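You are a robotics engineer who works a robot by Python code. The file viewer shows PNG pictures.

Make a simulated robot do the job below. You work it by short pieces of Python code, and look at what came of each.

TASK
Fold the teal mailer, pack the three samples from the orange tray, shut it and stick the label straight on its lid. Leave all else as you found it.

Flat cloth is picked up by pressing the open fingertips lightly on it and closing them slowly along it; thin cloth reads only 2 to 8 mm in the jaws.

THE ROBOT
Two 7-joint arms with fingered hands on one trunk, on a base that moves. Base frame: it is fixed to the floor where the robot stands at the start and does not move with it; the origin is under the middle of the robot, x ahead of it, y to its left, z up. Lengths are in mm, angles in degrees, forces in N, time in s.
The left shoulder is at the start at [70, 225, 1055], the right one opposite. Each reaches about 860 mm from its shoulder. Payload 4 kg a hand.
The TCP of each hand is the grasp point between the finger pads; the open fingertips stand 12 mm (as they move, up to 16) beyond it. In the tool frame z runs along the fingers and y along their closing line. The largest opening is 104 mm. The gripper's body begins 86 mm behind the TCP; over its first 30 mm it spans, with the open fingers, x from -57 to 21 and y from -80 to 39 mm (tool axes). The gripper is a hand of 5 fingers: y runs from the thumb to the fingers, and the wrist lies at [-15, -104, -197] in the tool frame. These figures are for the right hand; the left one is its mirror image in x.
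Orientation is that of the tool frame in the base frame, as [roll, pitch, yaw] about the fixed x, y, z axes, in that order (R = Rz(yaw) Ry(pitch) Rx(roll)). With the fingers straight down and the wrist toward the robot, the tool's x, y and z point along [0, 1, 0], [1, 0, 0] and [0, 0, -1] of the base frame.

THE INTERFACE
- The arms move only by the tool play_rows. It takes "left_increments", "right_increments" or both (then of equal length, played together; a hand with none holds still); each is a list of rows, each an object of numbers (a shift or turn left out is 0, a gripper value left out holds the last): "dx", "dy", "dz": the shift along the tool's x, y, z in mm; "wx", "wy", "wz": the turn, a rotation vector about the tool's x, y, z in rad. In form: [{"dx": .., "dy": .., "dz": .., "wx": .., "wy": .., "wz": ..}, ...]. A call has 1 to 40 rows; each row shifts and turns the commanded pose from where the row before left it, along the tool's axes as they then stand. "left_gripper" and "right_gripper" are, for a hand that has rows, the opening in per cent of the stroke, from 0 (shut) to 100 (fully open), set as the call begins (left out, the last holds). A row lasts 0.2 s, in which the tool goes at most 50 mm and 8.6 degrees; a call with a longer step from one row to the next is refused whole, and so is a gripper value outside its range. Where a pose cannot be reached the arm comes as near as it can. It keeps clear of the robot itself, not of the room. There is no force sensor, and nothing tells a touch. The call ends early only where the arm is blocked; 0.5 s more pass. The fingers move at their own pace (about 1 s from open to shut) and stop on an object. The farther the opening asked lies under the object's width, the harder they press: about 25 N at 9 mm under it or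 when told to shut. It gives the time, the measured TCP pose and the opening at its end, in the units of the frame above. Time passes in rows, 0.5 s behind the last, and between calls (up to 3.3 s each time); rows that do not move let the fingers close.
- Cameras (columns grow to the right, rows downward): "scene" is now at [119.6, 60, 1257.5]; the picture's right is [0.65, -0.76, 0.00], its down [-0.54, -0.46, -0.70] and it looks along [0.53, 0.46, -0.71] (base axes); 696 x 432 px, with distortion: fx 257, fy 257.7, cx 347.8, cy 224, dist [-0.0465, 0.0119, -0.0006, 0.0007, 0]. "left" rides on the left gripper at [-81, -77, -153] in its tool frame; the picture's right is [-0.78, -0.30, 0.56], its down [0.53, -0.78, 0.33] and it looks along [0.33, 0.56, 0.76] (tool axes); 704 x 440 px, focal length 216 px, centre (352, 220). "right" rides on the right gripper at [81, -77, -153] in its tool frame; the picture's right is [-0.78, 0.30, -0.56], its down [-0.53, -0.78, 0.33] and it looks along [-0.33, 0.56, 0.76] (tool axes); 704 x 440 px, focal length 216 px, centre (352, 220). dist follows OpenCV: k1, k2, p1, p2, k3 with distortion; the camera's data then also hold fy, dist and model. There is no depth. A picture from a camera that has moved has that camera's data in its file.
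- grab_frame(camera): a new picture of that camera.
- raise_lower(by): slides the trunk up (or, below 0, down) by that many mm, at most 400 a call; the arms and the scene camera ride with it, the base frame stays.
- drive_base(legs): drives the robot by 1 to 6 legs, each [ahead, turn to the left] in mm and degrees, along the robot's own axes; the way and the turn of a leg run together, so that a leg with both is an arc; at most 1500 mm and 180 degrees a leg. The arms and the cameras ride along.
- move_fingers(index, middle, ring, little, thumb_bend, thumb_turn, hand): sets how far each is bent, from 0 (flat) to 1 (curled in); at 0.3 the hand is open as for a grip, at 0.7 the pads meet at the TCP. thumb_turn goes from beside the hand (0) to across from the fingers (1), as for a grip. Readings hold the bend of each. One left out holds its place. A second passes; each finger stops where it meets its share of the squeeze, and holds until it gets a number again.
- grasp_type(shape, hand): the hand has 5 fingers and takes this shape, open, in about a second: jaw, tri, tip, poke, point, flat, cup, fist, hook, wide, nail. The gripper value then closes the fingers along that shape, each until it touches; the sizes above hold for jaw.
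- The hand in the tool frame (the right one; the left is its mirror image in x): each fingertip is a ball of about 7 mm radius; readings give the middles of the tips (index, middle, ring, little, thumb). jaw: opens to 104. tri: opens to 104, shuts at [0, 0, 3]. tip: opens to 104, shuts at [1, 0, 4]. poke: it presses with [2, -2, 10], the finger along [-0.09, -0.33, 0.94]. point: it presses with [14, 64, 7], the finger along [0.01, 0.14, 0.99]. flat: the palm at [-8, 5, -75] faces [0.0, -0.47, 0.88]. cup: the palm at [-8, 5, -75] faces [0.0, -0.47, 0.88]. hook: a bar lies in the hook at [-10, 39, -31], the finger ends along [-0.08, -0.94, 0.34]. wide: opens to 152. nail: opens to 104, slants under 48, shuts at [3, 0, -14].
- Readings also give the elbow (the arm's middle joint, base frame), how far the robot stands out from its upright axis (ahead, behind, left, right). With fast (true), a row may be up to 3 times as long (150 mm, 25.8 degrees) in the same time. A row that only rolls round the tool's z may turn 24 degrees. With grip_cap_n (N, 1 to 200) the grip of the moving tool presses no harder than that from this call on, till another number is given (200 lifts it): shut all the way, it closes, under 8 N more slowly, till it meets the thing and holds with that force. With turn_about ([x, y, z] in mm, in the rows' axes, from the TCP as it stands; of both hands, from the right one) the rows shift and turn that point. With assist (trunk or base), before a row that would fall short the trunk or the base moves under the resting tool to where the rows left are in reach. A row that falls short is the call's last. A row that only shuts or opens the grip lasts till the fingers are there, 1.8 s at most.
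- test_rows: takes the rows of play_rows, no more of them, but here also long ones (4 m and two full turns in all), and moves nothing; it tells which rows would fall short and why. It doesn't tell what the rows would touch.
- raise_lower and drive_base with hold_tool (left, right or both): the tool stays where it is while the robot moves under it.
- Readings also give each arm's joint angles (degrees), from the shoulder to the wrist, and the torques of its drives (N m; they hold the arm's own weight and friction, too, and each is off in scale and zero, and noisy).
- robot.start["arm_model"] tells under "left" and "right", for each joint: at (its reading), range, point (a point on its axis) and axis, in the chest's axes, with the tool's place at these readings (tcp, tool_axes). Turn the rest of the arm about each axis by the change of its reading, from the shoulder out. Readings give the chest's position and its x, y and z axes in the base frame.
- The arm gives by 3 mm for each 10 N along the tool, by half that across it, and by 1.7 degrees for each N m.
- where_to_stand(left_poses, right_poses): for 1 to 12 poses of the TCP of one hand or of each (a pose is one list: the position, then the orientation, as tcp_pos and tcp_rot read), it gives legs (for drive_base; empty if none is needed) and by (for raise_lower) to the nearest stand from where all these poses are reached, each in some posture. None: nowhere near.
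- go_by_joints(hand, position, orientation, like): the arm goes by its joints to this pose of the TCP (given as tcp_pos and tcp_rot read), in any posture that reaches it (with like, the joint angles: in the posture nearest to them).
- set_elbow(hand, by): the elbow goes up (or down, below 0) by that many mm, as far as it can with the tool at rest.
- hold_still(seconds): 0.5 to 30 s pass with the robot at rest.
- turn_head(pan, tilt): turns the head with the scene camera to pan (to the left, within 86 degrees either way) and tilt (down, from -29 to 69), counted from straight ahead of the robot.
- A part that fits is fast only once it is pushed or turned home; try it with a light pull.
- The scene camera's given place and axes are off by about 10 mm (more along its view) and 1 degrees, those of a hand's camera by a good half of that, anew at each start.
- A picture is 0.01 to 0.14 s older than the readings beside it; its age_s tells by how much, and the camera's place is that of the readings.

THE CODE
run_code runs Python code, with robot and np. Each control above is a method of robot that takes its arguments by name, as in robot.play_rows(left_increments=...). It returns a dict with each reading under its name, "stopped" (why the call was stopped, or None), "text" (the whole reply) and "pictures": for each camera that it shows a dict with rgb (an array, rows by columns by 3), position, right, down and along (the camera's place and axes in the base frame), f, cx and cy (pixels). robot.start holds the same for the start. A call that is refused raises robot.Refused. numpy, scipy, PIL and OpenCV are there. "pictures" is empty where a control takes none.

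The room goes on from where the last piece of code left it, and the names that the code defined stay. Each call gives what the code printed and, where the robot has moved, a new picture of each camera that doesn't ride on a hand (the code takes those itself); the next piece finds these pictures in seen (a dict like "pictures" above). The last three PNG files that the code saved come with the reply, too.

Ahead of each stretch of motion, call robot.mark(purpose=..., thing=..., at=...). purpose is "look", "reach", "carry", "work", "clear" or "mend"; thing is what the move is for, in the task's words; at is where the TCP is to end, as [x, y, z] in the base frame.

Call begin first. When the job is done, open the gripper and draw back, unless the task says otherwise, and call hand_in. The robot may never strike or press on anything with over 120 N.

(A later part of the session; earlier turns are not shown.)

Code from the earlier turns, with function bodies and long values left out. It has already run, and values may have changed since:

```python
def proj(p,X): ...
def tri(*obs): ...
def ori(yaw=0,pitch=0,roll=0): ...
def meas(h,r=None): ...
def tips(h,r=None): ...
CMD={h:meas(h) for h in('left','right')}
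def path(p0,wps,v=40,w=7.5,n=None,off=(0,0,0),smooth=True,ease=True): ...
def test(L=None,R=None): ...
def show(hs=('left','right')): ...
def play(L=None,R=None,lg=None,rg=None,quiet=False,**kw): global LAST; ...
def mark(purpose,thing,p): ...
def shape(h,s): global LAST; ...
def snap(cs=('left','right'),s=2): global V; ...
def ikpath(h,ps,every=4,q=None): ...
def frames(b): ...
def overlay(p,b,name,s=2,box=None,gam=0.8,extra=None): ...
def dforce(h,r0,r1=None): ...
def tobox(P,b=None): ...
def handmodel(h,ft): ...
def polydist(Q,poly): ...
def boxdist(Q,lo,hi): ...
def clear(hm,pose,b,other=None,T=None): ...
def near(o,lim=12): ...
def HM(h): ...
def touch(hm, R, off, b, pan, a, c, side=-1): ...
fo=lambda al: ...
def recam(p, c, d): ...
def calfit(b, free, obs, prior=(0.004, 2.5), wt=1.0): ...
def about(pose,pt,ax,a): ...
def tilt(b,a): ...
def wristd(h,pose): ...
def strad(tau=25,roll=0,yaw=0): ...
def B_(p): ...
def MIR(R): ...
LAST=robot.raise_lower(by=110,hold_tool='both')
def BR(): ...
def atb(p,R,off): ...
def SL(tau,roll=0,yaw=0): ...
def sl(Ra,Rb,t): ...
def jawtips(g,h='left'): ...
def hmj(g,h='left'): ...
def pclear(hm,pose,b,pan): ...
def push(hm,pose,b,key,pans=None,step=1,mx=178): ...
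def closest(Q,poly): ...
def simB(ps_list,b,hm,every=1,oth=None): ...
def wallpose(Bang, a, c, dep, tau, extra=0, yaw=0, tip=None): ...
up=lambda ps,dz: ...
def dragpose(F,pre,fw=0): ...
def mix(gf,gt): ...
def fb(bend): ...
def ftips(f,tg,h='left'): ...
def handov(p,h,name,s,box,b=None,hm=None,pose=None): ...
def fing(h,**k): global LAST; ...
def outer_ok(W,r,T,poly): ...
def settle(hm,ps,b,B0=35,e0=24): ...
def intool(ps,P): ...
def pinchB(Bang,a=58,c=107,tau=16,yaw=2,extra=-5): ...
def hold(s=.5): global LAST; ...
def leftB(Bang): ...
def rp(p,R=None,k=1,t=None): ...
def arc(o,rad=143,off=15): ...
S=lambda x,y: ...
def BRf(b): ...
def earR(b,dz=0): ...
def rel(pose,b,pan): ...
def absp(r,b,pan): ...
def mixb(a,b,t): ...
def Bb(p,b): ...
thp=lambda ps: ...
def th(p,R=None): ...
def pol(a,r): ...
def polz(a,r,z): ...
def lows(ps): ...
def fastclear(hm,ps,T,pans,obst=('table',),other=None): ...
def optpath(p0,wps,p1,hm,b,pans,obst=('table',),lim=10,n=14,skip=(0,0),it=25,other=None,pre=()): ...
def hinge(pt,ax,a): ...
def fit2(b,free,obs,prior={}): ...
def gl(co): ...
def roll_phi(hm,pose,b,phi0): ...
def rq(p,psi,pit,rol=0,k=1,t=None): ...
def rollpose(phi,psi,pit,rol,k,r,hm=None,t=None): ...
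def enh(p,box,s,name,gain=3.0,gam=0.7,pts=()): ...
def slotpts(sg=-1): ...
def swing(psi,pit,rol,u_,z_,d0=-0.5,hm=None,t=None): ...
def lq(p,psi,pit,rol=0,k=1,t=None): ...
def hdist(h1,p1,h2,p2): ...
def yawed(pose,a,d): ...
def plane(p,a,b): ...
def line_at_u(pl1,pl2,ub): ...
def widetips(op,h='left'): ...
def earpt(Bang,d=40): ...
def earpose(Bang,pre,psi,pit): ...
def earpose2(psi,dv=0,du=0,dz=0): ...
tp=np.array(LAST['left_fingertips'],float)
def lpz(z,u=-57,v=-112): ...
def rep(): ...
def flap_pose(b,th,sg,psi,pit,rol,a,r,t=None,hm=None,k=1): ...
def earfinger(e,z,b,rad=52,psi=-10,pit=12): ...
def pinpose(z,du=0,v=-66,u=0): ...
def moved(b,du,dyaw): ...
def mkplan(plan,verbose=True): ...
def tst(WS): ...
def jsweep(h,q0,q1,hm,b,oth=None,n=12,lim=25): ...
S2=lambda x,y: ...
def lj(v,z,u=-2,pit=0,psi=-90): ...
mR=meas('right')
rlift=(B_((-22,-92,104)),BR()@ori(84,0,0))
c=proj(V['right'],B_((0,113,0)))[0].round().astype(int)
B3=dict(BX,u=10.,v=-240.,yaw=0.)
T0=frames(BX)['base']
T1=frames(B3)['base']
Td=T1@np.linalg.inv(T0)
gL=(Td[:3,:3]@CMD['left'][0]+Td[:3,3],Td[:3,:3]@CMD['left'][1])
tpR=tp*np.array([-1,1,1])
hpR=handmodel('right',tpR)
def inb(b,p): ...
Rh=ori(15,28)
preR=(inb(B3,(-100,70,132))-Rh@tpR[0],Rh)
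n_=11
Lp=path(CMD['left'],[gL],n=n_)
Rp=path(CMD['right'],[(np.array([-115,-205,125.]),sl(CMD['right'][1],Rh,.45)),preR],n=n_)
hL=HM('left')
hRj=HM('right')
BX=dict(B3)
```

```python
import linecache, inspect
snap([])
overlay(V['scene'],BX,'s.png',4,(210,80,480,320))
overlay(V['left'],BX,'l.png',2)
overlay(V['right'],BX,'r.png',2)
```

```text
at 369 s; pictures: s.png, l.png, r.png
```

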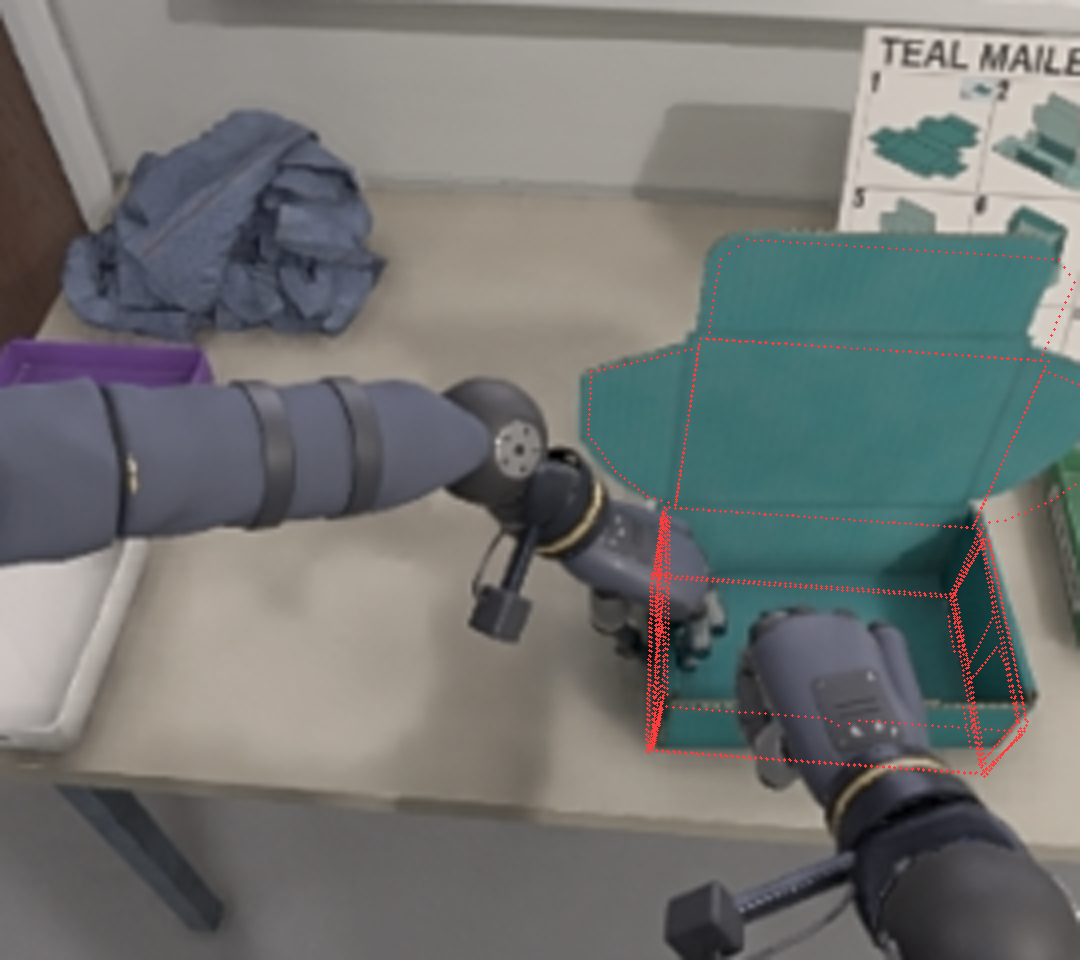

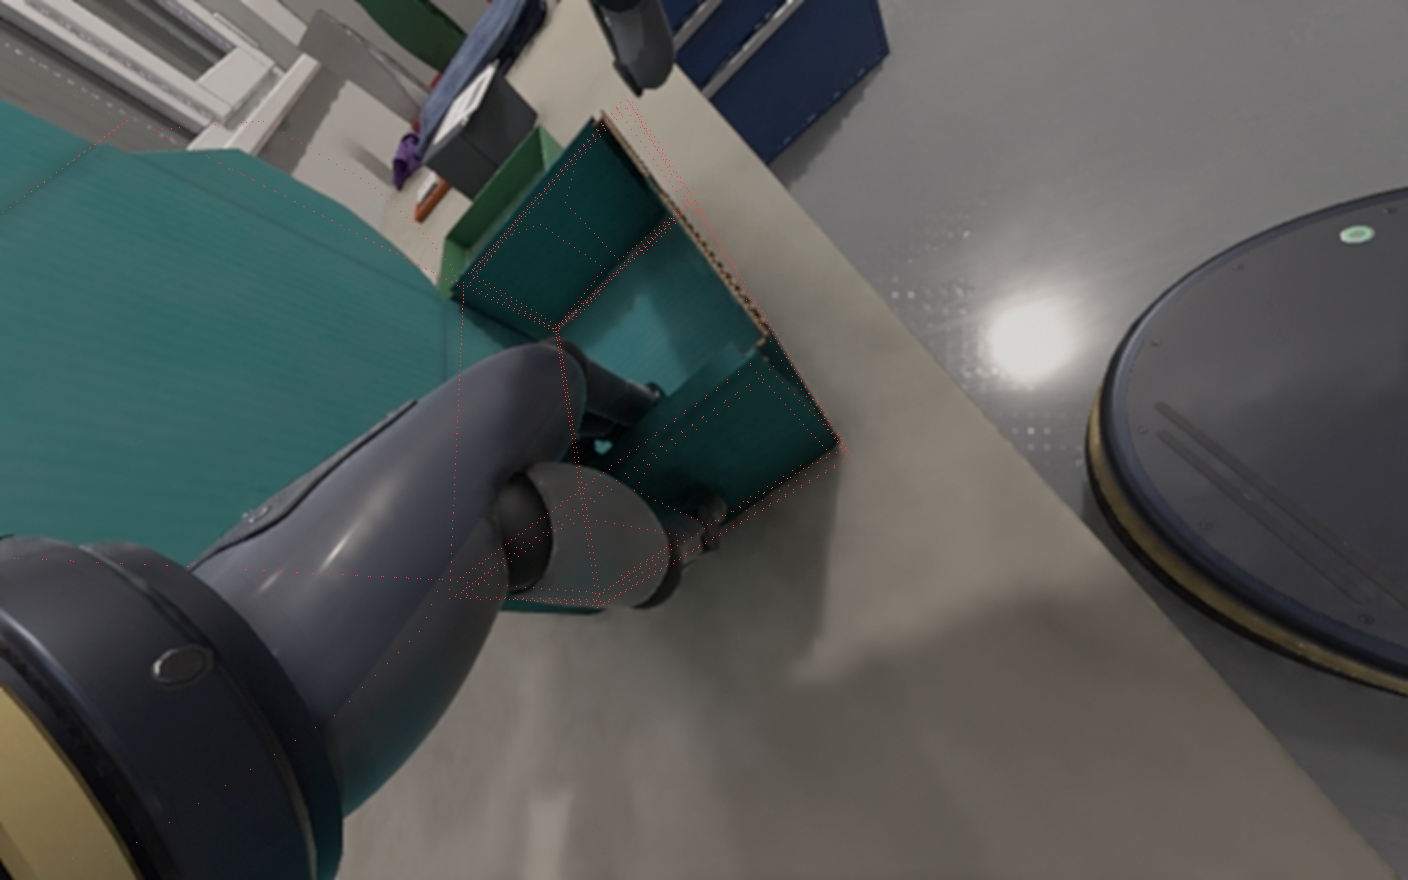

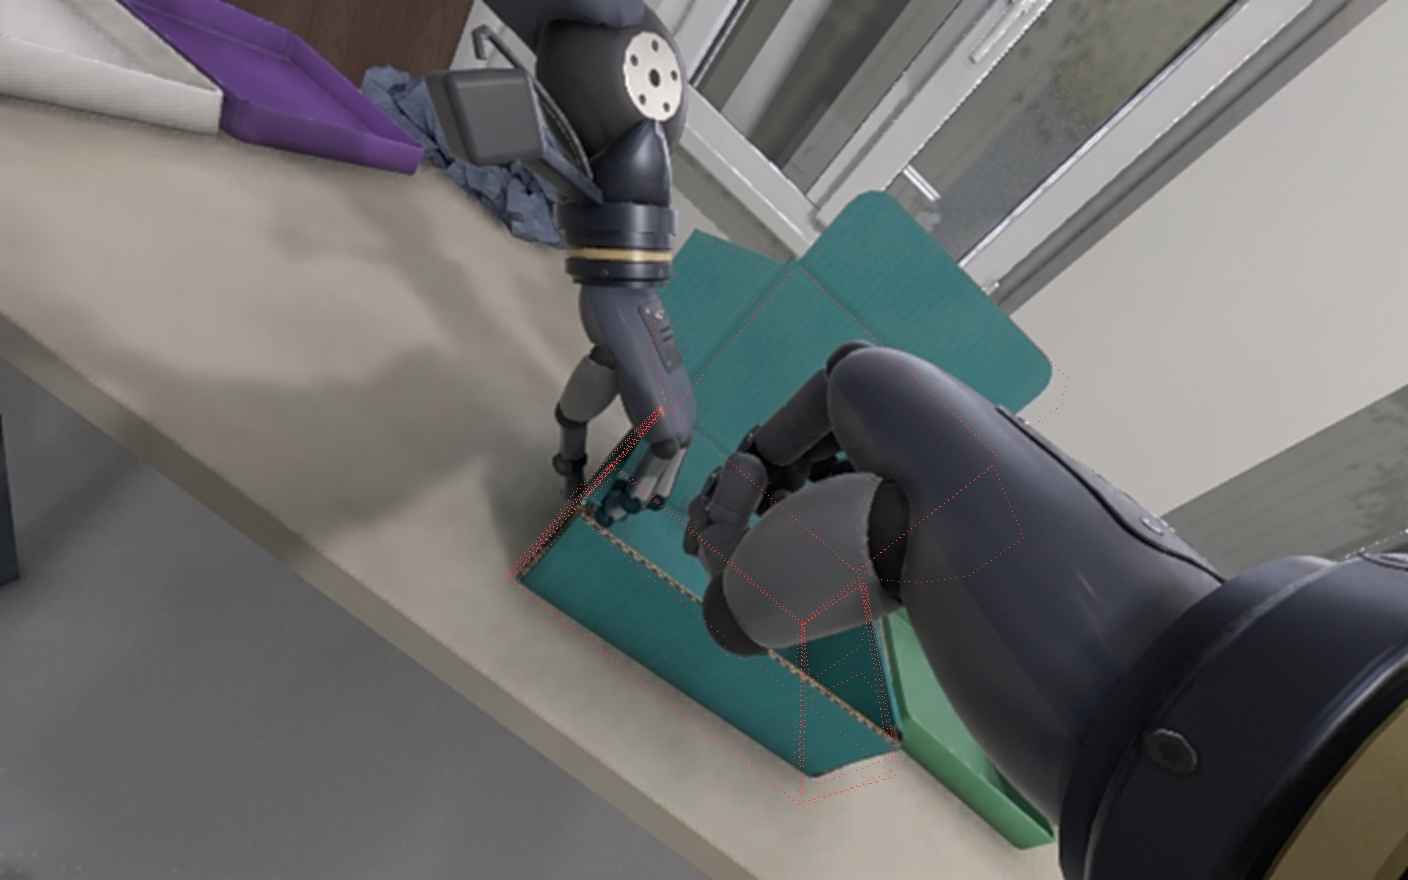

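```python
enh(V['right'],(245,225,335,305),10,'a.png',gain=1.5)
enh(V['right'],(380,300,470,400),10,'b.png',gain=1.5)
enh(V['left'],(330,140,440,250),9,'c.png',gain=2.5)
```

```text
at 369 s; pictures: a.png, b.png, c.png
```

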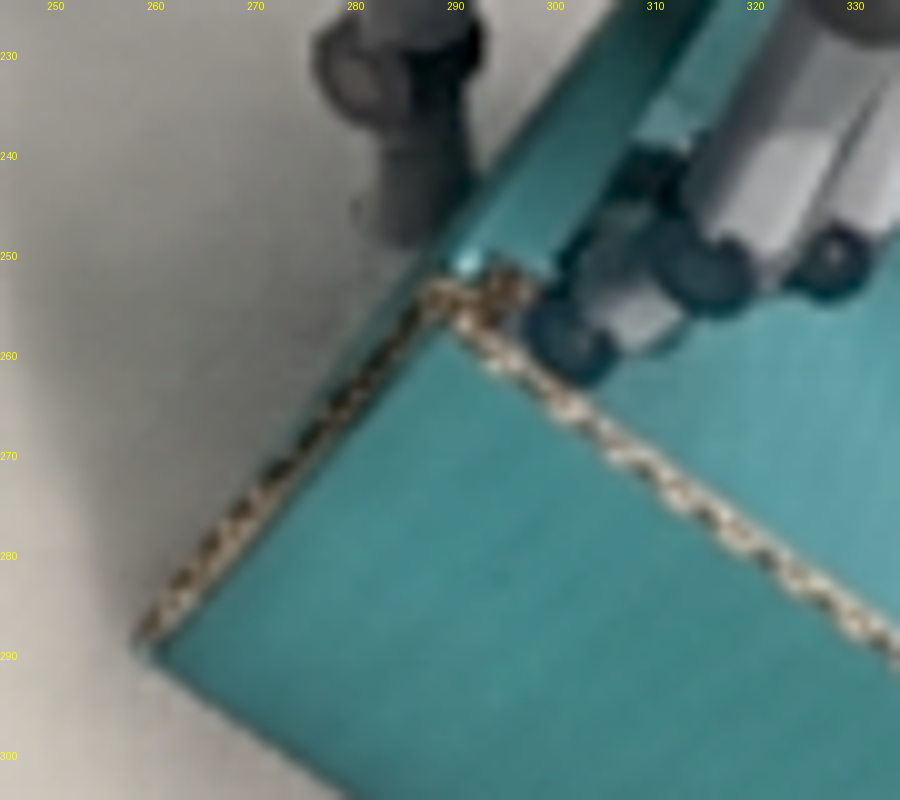

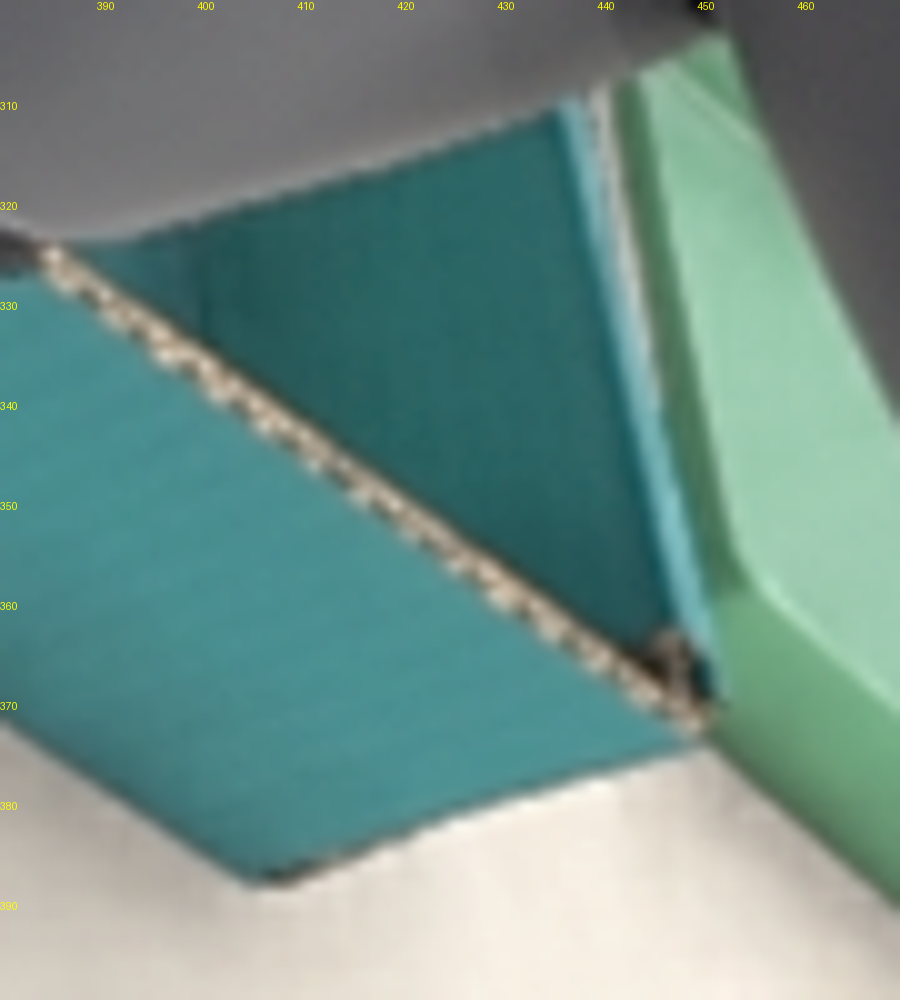

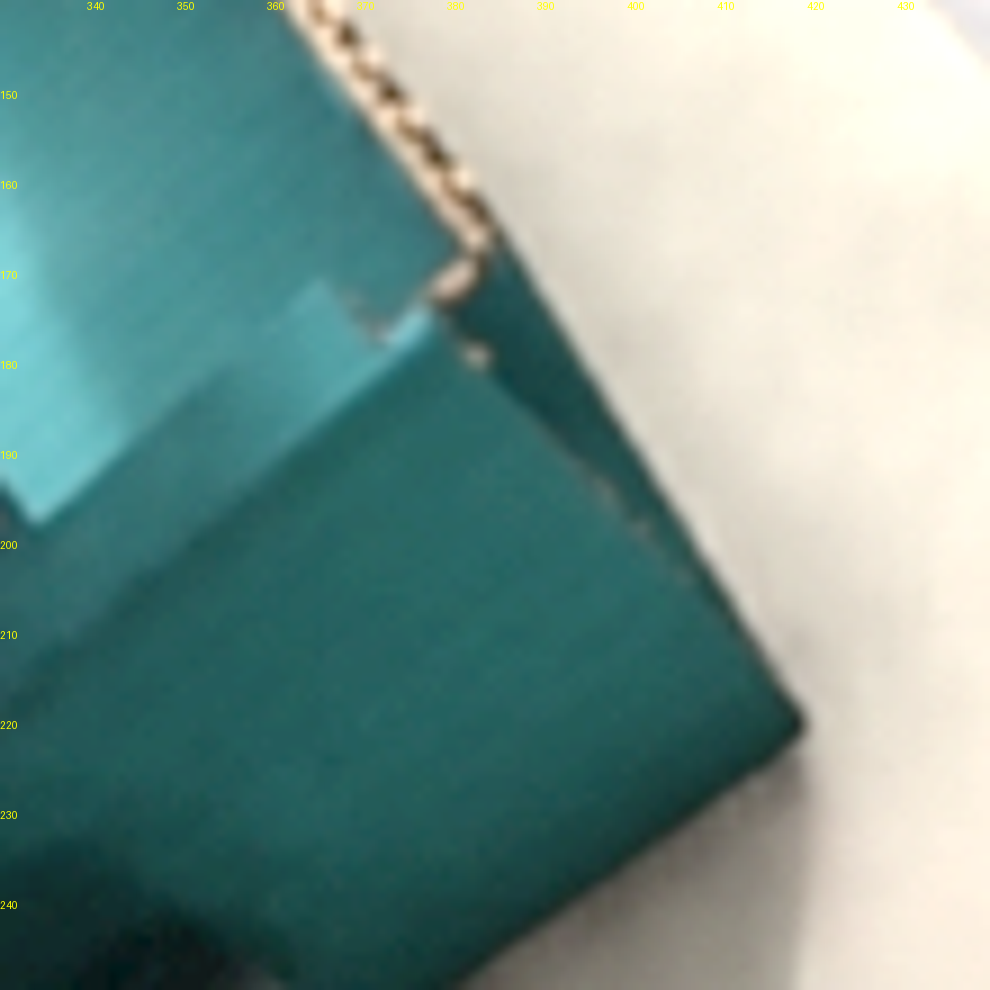

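```python
pr,pl_=V['right'],V['left']
obs=[(pr,'base',-78,117,-1,(260.5,290)),(pr,'F',-152,117,0,(288.5,254.5)),(pr,'base',-78,-117,-1,(406,388)),(pr,'F',-152,-117,0,(449.5,372)),
     (pl_,'base',-78,119,-1,(419,220.5)),(pl_,'F',-152,117,0,(383,166)),(pl_,'F',-152,-117,0,(301.5,58))]
b1=fit2(BX,['u','v','yaw','F'],obs)
b2=fit2(BX,['u','v','yaw','F','z'],obs)
for nm_,a_,b_ in [('spine in end',(297,252),(366,170.5)),('outer top',(289,251),(377.5,174.5)),('Ftop',(288.5,254.5),(383,166)),('corner',(259,289),(419,220.5))]:
    X,e=tri((pr,*a_),(pl_,*b_)); print(nm_,X.round(1),tobox(X,b1).round(1),e)
print([tobox(t,b1).round(1) for t in tips('left')])
overlay(pr,b1,'r.png',2);overlay(pl_,b1,'l.png',2)
```

```text
{'u': 22.9, 'v': -242.2, 'yaw': 4.7, 'F': 83.1} res [2.5 5.1 2.5 2.  0.8 4.  2.2]
{'u': 21.5, 'v': -239.9, 'yaw': 4.6, 'F': 83.2, 'z': 3.4} res [0.8 1.8 1.6 1.5 0.3 1.7 2.4]
spine in end [ -62.7 -133.4   79.8] [-76.4 115.4  80.8] [0.6, 0.6]
outer top [ -67.3 -126.7   78.2] [-80.4 122.5  79.2] [0.7, 0.7]
Ftop [ -72.5 -128.7   79. ] [-85.7 120.9  80. ] [0.7, 0.7]
corner [ -65.4 -127.9    2.1] [-78.7 121.2   3.1] [0.4, 0.4]
[array([-24.2, 109.7,  21.7]), array([ -6.7, 108. ,  22.9]), array([ 10.6, 108.4,  25.6]), array([22.6, 86. , 38.1]), array([-17.9, 128.1,  27.7])]
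at 369 s; pictures: r.png, l.png
```

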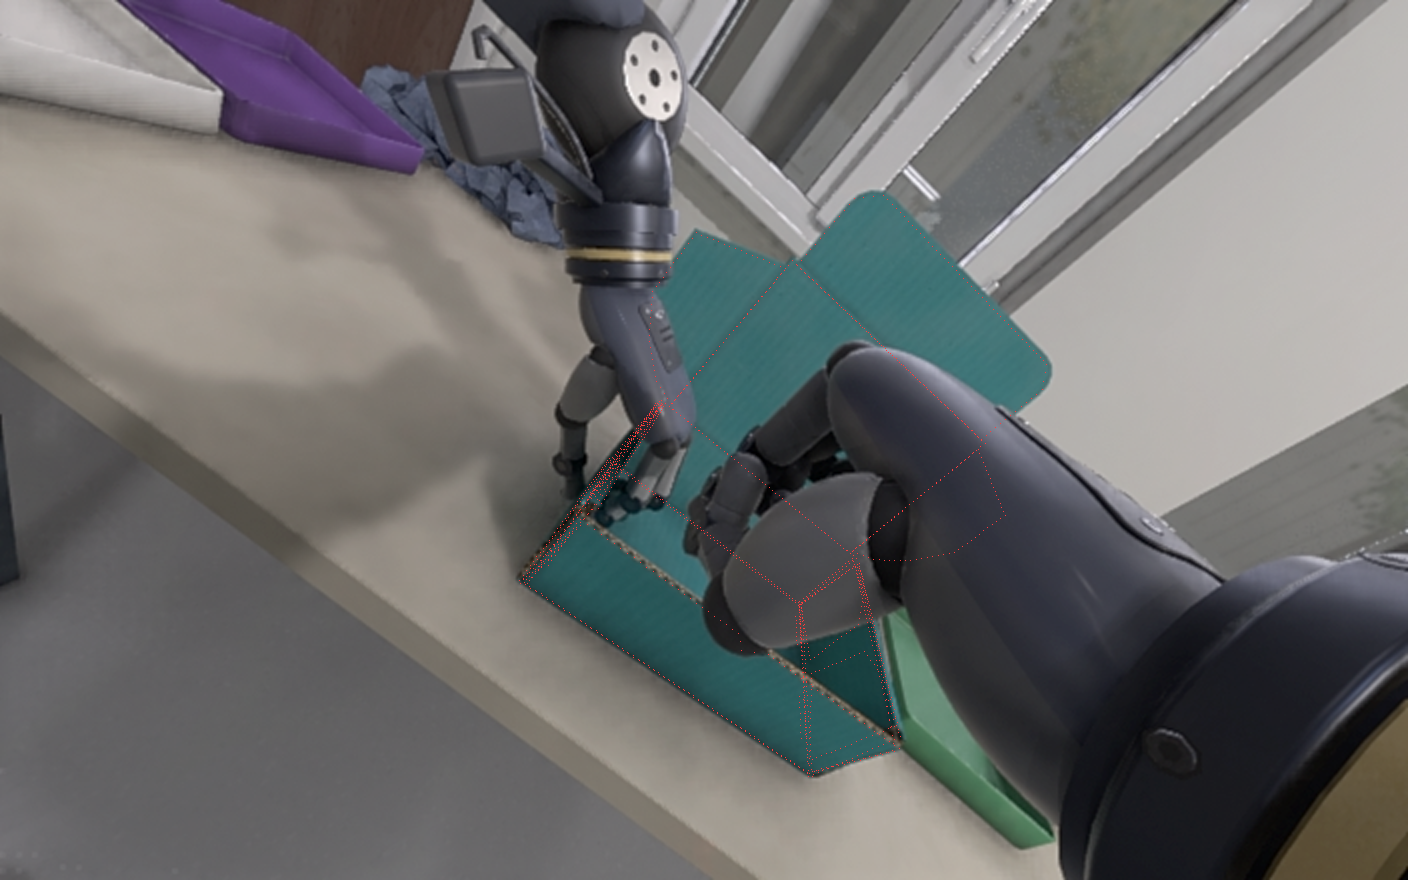

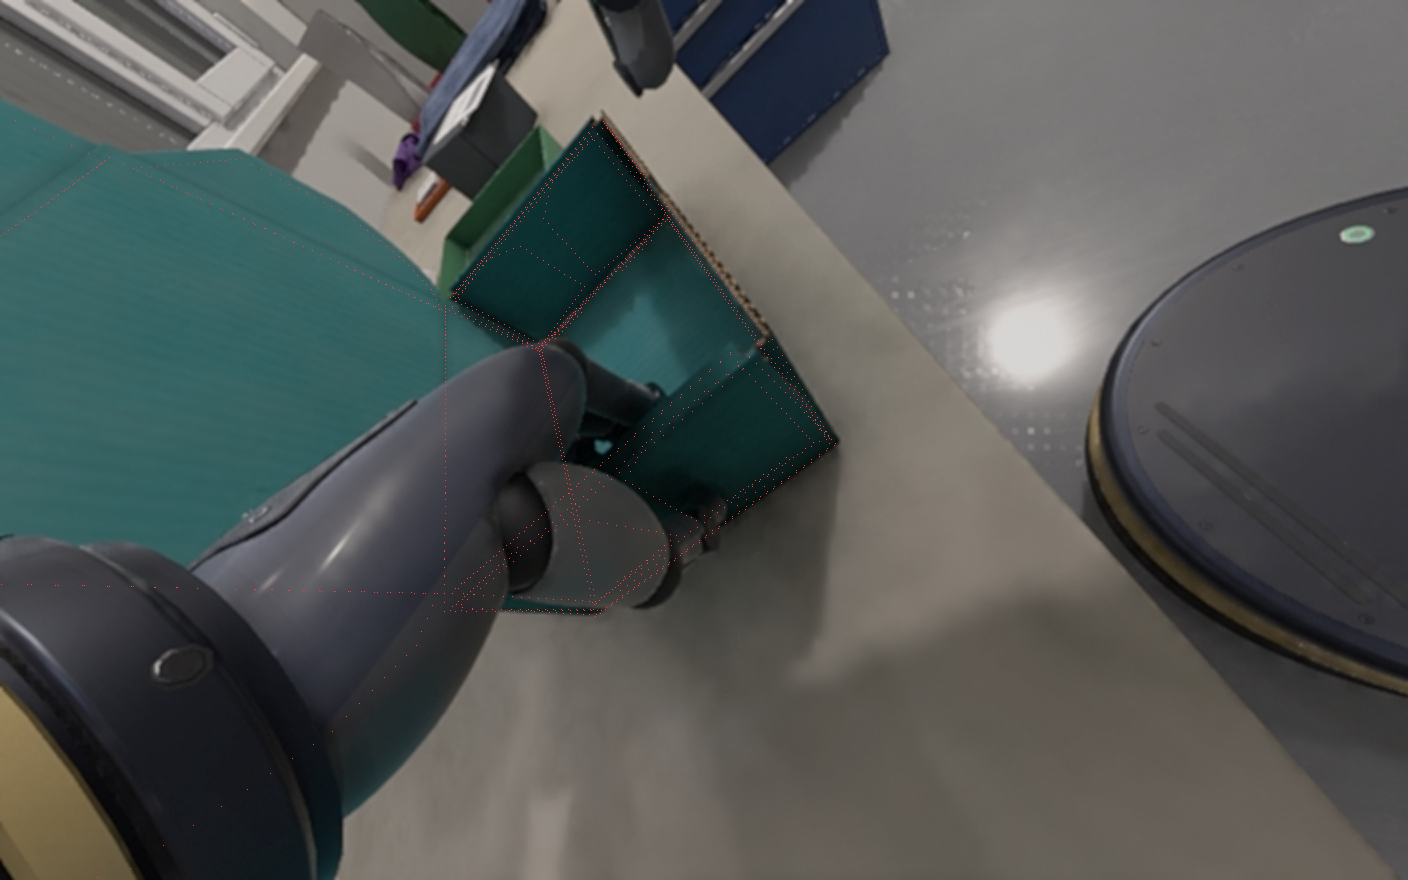

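```python
BX.update(u=21.5,v=-240.0,yaw=4.6,F=83.2,z=-1.0)
ns=sorted([int(k[4:]) for k in linecache.cache if k.startswith('code') and k[4:].isdigit()])
print(ns[-5:])
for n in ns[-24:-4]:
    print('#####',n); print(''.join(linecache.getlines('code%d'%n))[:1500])
```

```text
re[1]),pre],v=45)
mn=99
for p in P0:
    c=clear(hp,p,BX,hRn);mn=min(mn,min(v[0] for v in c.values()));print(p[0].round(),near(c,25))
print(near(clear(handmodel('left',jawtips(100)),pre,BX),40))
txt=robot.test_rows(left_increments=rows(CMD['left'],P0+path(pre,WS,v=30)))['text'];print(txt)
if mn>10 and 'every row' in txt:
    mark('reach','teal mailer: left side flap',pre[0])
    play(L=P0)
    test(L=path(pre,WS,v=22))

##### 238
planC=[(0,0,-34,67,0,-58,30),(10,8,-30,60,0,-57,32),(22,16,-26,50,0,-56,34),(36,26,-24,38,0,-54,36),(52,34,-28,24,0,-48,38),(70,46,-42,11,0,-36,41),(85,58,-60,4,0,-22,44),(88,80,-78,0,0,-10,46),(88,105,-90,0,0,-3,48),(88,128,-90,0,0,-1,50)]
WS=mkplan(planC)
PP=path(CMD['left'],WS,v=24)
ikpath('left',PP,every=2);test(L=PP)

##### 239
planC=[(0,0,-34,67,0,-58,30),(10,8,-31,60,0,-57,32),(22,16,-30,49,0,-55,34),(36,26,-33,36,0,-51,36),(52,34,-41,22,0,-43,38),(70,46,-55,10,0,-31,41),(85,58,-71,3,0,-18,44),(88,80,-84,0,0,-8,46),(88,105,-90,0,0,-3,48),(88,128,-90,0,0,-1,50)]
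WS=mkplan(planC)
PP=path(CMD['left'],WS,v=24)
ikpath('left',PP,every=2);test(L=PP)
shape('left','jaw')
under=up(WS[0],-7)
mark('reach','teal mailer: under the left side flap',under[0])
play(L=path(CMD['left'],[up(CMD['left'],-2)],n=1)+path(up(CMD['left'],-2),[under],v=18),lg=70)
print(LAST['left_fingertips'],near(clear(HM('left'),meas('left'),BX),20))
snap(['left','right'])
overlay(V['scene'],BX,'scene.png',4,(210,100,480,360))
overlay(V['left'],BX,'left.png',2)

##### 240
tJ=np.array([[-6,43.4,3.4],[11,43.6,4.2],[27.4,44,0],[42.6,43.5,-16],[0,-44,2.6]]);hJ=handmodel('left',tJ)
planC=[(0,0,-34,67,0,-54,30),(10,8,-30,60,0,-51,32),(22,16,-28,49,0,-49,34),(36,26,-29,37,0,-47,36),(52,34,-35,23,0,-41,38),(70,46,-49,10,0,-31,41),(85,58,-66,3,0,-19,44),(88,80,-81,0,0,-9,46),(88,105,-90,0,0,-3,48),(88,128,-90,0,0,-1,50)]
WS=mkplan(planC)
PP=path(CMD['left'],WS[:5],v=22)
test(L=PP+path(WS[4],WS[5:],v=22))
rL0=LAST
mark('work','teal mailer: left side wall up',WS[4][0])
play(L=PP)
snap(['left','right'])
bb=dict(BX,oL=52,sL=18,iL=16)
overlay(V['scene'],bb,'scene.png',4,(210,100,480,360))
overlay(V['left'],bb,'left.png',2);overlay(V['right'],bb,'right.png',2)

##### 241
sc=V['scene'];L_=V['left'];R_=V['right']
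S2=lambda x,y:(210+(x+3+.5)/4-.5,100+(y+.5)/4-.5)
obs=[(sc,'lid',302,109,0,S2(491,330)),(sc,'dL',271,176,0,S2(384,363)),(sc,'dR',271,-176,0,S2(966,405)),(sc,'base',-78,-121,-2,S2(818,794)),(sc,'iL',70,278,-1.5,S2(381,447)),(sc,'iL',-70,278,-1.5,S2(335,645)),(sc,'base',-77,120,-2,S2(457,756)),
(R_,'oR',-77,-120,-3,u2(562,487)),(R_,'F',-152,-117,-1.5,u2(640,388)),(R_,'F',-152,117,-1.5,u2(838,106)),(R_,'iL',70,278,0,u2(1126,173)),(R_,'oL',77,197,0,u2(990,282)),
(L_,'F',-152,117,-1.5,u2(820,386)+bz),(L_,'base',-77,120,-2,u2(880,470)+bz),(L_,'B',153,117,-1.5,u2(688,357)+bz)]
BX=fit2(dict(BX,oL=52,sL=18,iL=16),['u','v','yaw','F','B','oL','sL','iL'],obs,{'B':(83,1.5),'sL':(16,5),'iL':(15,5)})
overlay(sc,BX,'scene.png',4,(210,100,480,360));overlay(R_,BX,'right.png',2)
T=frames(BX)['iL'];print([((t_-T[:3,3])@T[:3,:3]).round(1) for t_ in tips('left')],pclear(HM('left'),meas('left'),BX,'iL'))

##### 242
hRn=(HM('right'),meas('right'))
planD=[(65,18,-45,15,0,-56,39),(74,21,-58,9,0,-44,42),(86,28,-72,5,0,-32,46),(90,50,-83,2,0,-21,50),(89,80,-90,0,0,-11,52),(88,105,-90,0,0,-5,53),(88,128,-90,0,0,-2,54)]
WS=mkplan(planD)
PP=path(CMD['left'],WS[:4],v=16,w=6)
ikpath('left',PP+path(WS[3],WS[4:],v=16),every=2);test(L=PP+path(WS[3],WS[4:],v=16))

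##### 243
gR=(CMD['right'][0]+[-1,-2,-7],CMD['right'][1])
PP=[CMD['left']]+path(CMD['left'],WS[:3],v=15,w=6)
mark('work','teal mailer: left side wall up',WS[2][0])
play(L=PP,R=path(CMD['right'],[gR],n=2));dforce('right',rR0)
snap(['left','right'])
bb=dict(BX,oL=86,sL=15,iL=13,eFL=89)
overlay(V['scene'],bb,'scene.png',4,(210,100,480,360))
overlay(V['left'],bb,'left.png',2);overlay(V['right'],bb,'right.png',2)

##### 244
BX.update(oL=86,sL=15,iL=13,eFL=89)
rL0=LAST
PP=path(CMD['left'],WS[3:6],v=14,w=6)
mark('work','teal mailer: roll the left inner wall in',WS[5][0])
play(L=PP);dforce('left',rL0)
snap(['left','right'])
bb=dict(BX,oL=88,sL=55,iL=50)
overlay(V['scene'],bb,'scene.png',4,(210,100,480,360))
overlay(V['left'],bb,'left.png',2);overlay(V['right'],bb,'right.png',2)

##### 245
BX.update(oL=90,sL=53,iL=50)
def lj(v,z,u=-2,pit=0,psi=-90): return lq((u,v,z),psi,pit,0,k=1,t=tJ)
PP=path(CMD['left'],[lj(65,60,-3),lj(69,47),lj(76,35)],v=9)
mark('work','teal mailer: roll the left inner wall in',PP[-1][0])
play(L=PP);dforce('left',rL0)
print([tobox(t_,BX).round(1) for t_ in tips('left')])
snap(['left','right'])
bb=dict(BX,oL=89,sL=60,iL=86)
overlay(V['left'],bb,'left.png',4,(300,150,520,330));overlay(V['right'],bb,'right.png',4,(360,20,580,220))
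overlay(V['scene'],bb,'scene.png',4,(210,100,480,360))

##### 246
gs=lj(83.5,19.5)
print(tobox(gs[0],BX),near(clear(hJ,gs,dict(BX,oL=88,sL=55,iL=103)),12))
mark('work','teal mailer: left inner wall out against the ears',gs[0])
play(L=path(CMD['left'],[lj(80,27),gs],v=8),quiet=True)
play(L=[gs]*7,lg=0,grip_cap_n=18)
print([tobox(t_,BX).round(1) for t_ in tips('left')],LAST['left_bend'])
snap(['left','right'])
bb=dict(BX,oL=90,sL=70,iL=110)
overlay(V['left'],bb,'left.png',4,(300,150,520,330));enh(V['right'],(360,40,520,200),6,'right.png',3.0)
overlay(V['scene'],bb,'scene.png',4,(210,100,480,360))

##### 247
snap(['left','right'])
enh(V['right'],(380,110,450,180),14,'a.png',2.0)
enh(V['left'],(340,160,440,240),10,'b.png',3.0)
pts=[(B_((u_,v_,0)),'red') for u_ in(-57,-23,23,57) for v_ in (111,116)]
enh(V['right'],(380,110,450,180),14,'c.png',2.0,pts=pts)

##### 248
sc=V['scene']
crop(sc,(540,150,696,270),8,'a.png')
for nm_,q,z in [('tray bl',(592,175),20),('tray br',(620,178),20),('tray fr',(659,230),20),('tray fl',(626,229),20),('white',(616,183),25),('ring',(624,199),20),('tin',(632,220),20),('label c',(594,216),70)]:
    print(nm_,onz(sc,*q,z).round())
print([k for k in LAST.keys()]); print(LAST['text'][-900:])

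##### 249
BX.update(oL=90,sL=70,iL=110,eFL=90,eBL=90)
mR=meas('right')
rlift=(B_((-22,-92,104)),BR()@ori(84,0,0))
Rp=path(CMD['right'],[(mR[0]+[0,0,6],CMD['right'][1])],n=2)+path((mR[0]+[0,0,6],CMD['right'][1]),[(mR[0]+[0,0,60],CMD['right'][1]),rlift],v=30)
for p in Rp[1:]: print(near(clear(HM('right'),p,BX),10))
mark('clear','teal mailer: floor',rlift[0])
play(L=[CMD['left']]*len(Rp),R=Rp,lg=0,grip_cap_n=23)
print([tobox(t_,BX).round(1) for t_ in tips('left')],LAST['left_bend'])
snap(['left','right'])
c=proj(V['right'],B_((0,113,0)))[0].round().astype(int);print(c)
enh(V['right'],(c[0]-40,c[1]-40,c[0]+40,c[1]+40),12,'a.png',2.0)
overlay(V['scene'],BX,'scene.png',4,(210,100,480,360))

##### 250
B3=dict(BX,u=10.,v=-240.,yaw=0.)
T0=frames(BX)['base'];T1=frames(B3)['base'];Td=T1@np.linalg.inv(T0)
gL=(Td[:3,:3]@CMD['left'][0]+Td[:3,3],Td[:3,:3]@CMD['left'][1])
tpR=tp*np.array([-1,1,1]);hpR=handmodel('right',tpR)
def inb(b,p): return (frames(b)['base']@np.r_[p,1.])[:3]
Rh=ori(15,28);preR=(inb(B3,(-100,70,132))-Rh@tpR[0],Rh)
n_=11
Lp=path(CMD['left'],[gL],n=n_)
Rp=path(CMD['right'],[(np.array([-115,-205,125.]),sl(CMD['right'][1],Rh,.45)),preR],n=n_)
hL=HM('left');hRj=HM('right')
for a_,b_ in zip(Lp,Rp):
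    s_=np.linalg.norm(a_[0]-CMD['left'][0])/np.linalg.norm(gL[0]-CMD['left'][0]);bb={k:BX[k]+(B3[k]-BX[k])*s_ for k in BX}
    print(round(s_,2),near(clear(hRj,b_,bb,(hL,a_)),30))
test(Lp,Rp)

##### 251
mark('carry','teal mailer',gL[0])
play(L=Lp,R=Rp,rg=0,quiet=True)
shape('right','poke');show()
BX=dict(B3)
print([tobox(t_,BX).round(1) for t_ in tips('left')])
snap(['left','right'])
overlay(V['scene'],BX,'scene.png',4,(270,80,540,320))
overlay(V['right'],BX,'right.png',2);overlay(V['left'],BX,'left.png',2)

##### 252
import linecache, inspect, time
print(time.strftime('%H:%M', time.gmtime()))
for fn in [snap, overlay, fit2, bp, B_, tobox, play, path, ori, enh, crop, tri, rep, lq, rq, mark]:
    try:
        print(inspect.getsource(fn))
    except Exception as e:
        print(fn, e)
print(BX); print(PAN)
at 369 s; pictures: none, as the robot has not moved
```

```python
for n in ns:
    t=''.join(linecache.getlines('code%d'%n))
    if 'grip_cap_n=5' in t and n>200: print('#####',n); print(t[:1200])
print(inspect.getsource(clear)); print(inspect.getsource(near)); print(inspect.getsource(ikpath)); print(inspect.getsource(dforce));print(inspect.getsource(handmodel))
hL=(HM('left'),meas('left'))
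for psi in (5,15,25,35):
  for pit in (15,22,28):
    for u_ in (-57,-62):
        g=rq((u_,112.5,80),psi,pit,0,k=0,t=tpR)
        print(psi,pit,u_,near(clear(hpR,g,BX,hL),14))
```

```text
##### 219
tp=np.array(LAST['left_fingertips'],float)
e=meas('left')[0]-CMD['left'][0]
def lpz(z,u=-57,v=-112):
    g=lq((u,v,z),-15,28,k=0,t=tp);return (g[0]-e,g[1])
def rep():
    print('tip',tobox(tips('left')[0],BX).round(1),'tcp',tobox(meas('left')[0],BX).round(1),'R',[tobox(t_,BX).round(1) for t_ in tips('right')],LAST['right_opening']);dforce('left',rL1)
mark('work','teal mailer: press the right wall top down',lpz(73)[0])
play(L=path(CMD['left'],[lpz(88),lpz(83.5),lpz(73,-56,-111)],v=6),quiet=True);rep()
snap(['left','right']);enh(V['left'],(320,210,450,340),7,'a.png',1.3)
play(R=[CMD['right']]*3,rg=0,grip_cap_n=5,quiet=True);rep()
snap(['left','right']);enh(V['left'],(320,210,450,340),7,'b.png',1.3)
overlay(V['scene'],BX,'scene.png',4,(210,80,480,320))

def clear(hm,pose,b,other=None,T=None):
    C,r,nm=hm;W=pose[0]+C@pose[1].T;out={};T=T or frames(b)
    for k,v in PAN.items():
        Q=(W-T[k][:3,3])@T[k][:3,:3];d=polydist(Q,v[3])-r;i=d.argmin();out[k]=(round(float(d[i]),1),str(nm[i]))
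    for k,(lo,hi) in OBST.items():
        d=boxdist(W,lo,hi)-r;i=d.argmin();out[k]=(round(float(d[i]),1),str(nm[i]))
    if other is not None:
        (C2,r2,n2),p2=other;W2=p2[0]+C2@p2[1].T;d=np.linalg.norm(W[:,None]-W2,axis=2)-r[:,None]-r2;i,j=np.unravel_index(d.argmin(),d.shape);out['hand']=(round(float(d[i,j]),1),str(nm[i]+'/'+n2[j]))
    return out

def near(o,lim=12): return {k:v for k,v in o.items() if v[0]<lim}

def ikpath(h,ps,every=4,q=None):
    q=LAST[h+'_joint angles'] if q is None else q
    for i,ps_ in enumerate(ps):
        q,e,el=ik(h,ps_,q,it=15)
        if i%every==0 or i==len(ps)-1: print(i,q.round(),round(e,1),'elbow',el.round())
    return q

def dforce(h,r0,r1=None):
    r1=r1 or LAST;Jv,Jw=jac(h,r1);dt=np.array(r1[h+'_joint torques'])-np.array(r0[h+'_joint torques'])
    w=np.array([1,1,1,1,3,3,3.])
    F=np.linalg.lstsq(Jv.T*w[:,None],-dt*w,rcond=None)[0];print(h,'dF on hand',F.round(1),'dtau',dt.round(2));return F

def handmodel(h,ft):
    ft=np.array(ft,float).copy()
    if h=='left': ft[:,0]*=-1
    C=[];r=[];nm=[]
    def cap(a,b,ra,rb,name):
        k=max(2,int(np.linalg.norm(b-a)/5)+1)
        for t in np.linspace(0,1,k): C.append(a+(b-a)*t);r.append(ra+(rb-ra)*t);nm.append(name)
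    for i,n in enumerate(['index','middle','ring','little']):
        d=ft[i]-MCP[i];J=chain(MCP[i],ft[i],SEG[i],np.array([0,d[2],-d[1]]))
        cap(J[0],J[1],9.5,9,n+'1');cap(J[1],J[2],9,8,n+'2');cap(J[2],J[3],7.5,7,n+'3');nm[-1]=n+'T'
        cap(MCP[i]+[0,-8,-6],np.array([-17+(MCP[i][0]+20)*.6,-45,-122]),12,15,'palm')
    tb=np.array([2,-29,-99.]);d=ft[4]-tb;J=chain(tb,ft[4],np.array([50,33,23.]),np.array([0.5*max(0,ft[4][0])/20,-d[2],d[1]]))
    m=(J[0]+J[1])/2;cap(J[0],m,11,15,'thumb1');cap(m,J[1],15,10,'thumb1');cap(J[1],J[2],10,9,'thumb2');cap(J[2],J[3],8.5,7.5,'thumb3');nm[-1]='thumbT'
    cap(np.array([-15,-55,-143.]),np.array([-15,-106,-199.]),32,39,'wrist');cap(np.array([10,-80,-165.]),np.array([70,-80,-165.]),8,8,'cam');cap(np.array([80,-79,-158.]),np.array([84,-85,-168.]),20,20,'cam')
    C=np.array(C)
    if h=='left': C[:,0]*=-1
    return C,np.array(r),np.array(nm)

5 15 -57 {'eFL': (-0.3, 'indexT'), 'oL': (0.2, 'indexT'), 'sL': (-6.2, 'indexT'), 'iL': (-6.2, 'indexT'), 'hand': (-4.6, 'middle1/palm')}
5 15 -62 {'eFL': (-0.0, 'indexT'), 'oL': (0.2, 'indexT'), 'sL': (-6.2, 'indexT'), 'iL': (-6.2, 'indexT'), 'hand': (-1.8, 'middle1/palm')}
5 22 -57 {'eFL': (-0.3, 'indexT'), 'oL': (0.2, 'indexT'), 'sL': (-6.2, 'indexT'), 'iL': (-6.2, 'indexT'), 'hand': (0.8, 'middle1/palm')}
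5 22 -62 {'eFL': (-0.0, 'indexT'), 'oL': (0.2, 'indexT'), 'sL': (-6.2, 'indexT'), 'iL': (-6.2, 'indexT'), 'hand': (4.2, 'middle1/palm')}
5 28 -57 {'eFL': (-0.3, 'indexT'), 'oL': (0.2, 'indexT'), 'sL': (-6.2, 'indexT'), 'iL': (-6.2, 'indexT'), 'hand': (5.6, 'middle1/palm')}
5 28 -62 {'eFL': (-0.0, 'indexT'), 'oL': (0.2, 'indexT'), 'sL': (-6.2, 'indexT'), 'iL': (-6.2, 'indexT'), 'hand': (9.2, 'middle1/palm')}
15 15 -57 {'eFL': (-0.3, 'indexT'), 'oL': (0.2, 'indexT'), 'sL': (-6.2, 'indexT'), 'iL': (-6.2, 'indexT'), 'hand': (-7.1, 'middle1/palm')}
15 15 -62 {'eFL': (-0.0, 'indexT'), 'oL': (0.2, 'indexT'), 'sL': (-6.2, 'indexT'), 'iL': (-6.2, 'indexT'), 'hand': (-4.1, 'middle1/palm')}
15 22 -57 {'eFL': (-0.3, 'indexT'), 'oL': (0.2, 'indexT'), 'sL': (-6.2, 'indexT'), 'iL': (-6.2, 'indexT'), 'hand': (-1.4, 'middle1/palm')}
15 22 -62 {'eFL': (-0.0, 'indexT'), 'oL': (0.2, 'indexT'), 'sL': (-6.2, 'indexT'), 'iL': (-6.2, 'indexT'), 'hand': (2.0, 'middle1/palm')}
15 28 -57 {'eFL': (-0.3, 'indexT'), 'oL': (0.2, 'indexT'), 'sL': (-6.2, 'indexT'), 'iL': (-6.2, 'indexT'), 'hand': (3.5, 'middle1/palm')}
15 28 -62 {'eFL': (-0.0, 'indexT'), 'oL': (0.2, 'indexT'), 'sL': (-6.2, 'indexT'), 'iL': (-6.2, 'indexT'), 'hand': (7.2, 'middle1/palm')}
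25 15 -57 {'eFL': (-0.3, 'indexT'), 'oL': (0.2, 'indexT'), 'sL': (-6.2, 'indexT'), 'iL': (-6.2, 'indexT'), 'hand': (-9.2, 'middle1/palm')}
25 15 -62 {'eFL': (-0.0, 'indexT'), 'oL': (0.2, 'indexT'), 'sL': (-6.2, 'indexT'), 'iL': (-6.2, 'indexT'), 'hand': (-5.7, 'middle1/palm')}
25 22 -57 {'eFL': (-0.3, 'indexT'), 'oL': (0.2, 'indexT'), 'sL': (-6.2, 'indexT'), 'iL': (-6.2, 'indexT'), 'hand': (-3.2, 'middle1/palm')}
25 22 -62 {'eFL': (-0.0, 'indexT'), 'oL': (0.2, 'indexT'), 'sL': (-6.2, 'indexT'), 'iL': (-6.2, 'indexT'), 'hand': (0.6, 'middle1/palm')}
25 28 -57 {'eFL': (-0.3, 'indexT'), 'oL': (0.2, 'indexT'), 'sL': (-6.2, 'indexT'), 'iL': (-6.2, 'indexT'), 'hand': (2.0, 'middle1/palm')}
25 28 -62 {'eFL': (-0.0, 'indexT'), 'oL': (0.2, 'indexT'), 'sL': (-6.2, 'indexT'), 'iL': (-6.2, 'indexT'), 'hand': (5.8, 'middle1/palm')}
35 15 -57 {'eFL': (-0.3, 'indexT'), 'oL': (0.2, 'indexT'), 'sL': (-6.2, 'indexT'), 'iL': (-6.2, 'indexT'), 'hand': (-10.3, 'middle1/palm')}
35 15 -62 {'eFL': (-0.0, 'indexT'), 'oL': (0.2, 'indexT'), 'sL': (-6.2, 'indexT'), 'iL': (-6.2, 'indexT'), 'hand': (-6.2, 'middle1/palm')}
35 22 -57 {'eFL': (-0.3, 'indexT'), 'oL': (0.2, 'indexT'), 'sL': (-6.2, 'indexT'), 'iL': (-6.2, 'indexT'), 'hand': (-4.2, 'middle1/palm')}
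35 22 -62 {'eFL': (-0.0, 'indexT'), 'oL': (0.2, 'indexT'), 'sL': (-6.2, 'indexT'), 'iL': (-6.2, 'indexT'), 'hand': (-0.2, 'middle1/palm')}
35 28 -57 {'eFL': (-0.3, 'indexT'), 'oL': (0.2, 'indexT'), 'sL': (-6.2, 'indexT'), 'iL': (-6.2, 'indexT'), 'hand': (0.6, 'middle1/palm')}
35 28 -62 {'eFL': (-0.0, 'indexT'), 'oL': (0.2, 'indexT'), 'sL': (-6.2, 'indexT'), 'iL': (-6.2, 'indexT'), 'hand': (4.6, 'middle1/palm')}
at 369 s; pictures: none, as the robot has not moved
```

```python
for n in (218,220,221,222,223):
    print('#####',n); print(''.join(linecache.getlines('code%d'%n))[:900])
def rpz(z,u=-59,v=113.5,psi=6,pit=29): return rq((u,v,z),psi,pit,0,k=0,t=tpR)
Rp=path(CMD['right'],[rpz(116,-72,104),rpz(100)],v=22)
for p in Rp: print(tobox(p[0]).round(),near(clear(hpR,p,BX,hL),20))
ikpath('right',Rp+path(rpz(100),[rpz(52)],n=4),every=2);test(R=Rp+path(rpz(100),[rpz(52)],n=4))
print(LAST['right_fingertips'],tpR, meas('right')[0]-CMD['right'][0])
```

```text
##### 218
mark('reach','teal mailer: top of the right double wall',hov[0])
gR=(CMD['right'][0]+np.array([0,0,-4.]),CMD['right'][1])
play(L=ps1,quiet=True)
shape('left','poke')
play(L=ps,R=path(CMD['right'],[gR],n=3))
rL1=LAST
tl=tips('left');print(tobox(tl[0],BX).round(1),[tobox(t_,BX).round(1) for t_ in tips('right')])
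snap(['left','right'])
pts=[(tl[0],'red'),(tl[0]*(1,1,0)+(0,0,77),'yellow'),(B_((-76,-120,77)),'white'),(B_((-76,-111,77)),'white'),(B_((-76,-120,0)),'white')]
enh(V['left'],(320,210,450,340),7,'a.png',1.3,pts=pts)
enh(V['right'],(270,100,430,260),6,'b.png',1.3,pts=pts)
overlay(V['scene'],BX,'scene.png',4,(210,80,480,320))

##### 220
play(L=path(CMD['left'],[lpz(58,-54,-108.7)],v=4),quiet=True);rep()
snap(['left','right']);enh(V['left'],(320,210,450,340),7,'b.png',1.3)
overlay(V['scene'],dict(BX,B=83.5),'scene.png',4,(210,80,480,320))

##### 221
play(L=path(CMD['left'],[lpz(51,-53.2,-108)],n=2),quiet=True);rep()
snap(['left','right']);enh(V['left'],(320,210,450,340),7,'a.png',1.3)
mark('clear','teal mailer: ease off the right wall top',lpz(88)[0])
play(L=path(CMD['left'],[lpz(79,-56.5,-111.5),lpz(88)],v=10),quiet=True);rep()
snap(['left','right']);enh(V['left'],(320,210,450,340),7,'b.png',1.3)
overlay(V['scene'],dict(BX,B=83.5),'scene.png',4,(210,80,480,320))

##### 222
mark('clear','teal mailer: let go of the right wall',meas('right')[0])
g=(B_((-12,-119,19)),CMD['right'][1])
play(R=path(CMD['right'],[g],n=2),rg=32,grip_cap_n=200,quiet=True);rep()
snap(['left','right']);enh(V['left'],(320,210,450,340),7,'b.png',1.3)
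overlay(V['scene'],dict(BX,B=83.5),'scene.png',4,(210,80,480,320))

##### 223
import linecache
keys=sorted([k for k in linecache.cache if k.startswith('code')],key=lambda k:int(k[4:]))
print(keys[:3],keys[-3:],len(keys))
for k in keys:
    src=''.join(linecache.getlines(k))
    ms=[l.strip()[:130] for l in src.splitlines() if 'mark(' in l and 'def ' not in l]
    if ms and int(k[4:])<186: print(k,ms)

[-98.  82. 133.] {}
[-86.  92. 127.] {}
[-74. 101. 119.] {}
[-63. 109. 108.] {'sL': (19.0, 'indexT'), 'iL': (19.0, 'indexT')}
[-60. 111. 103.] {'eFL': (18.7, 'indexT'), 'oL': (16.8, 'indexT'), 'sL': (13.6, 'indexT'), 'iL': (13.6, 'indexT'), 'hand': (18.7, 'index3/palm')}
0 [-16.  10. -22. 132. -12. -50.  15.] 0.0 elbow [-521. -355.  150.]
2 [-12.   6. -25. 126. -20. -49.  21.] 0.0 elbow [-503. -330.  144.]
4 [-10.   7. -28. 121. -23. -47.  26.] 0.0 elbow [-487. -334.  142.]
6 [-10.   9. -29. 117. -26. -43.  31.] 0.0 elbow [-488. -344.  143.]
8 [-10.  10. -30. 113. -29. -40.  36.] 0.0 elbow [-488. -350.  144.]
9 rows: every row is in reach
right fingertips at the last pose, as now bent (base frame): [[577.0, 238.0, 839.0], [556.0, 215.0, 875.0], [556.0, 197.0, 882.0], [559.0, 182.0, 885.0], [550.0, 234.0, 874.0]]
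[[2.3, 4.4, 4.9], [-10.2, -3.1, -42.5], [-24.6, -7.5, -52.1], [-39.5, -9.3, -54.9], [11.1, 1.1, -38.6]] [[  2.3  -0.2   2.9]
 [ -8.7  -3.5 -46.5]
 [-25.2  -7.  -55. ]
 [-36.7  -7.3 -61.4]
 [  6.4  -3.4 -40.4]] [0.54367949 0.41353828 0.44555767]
at 369 s; pictures: scene
```

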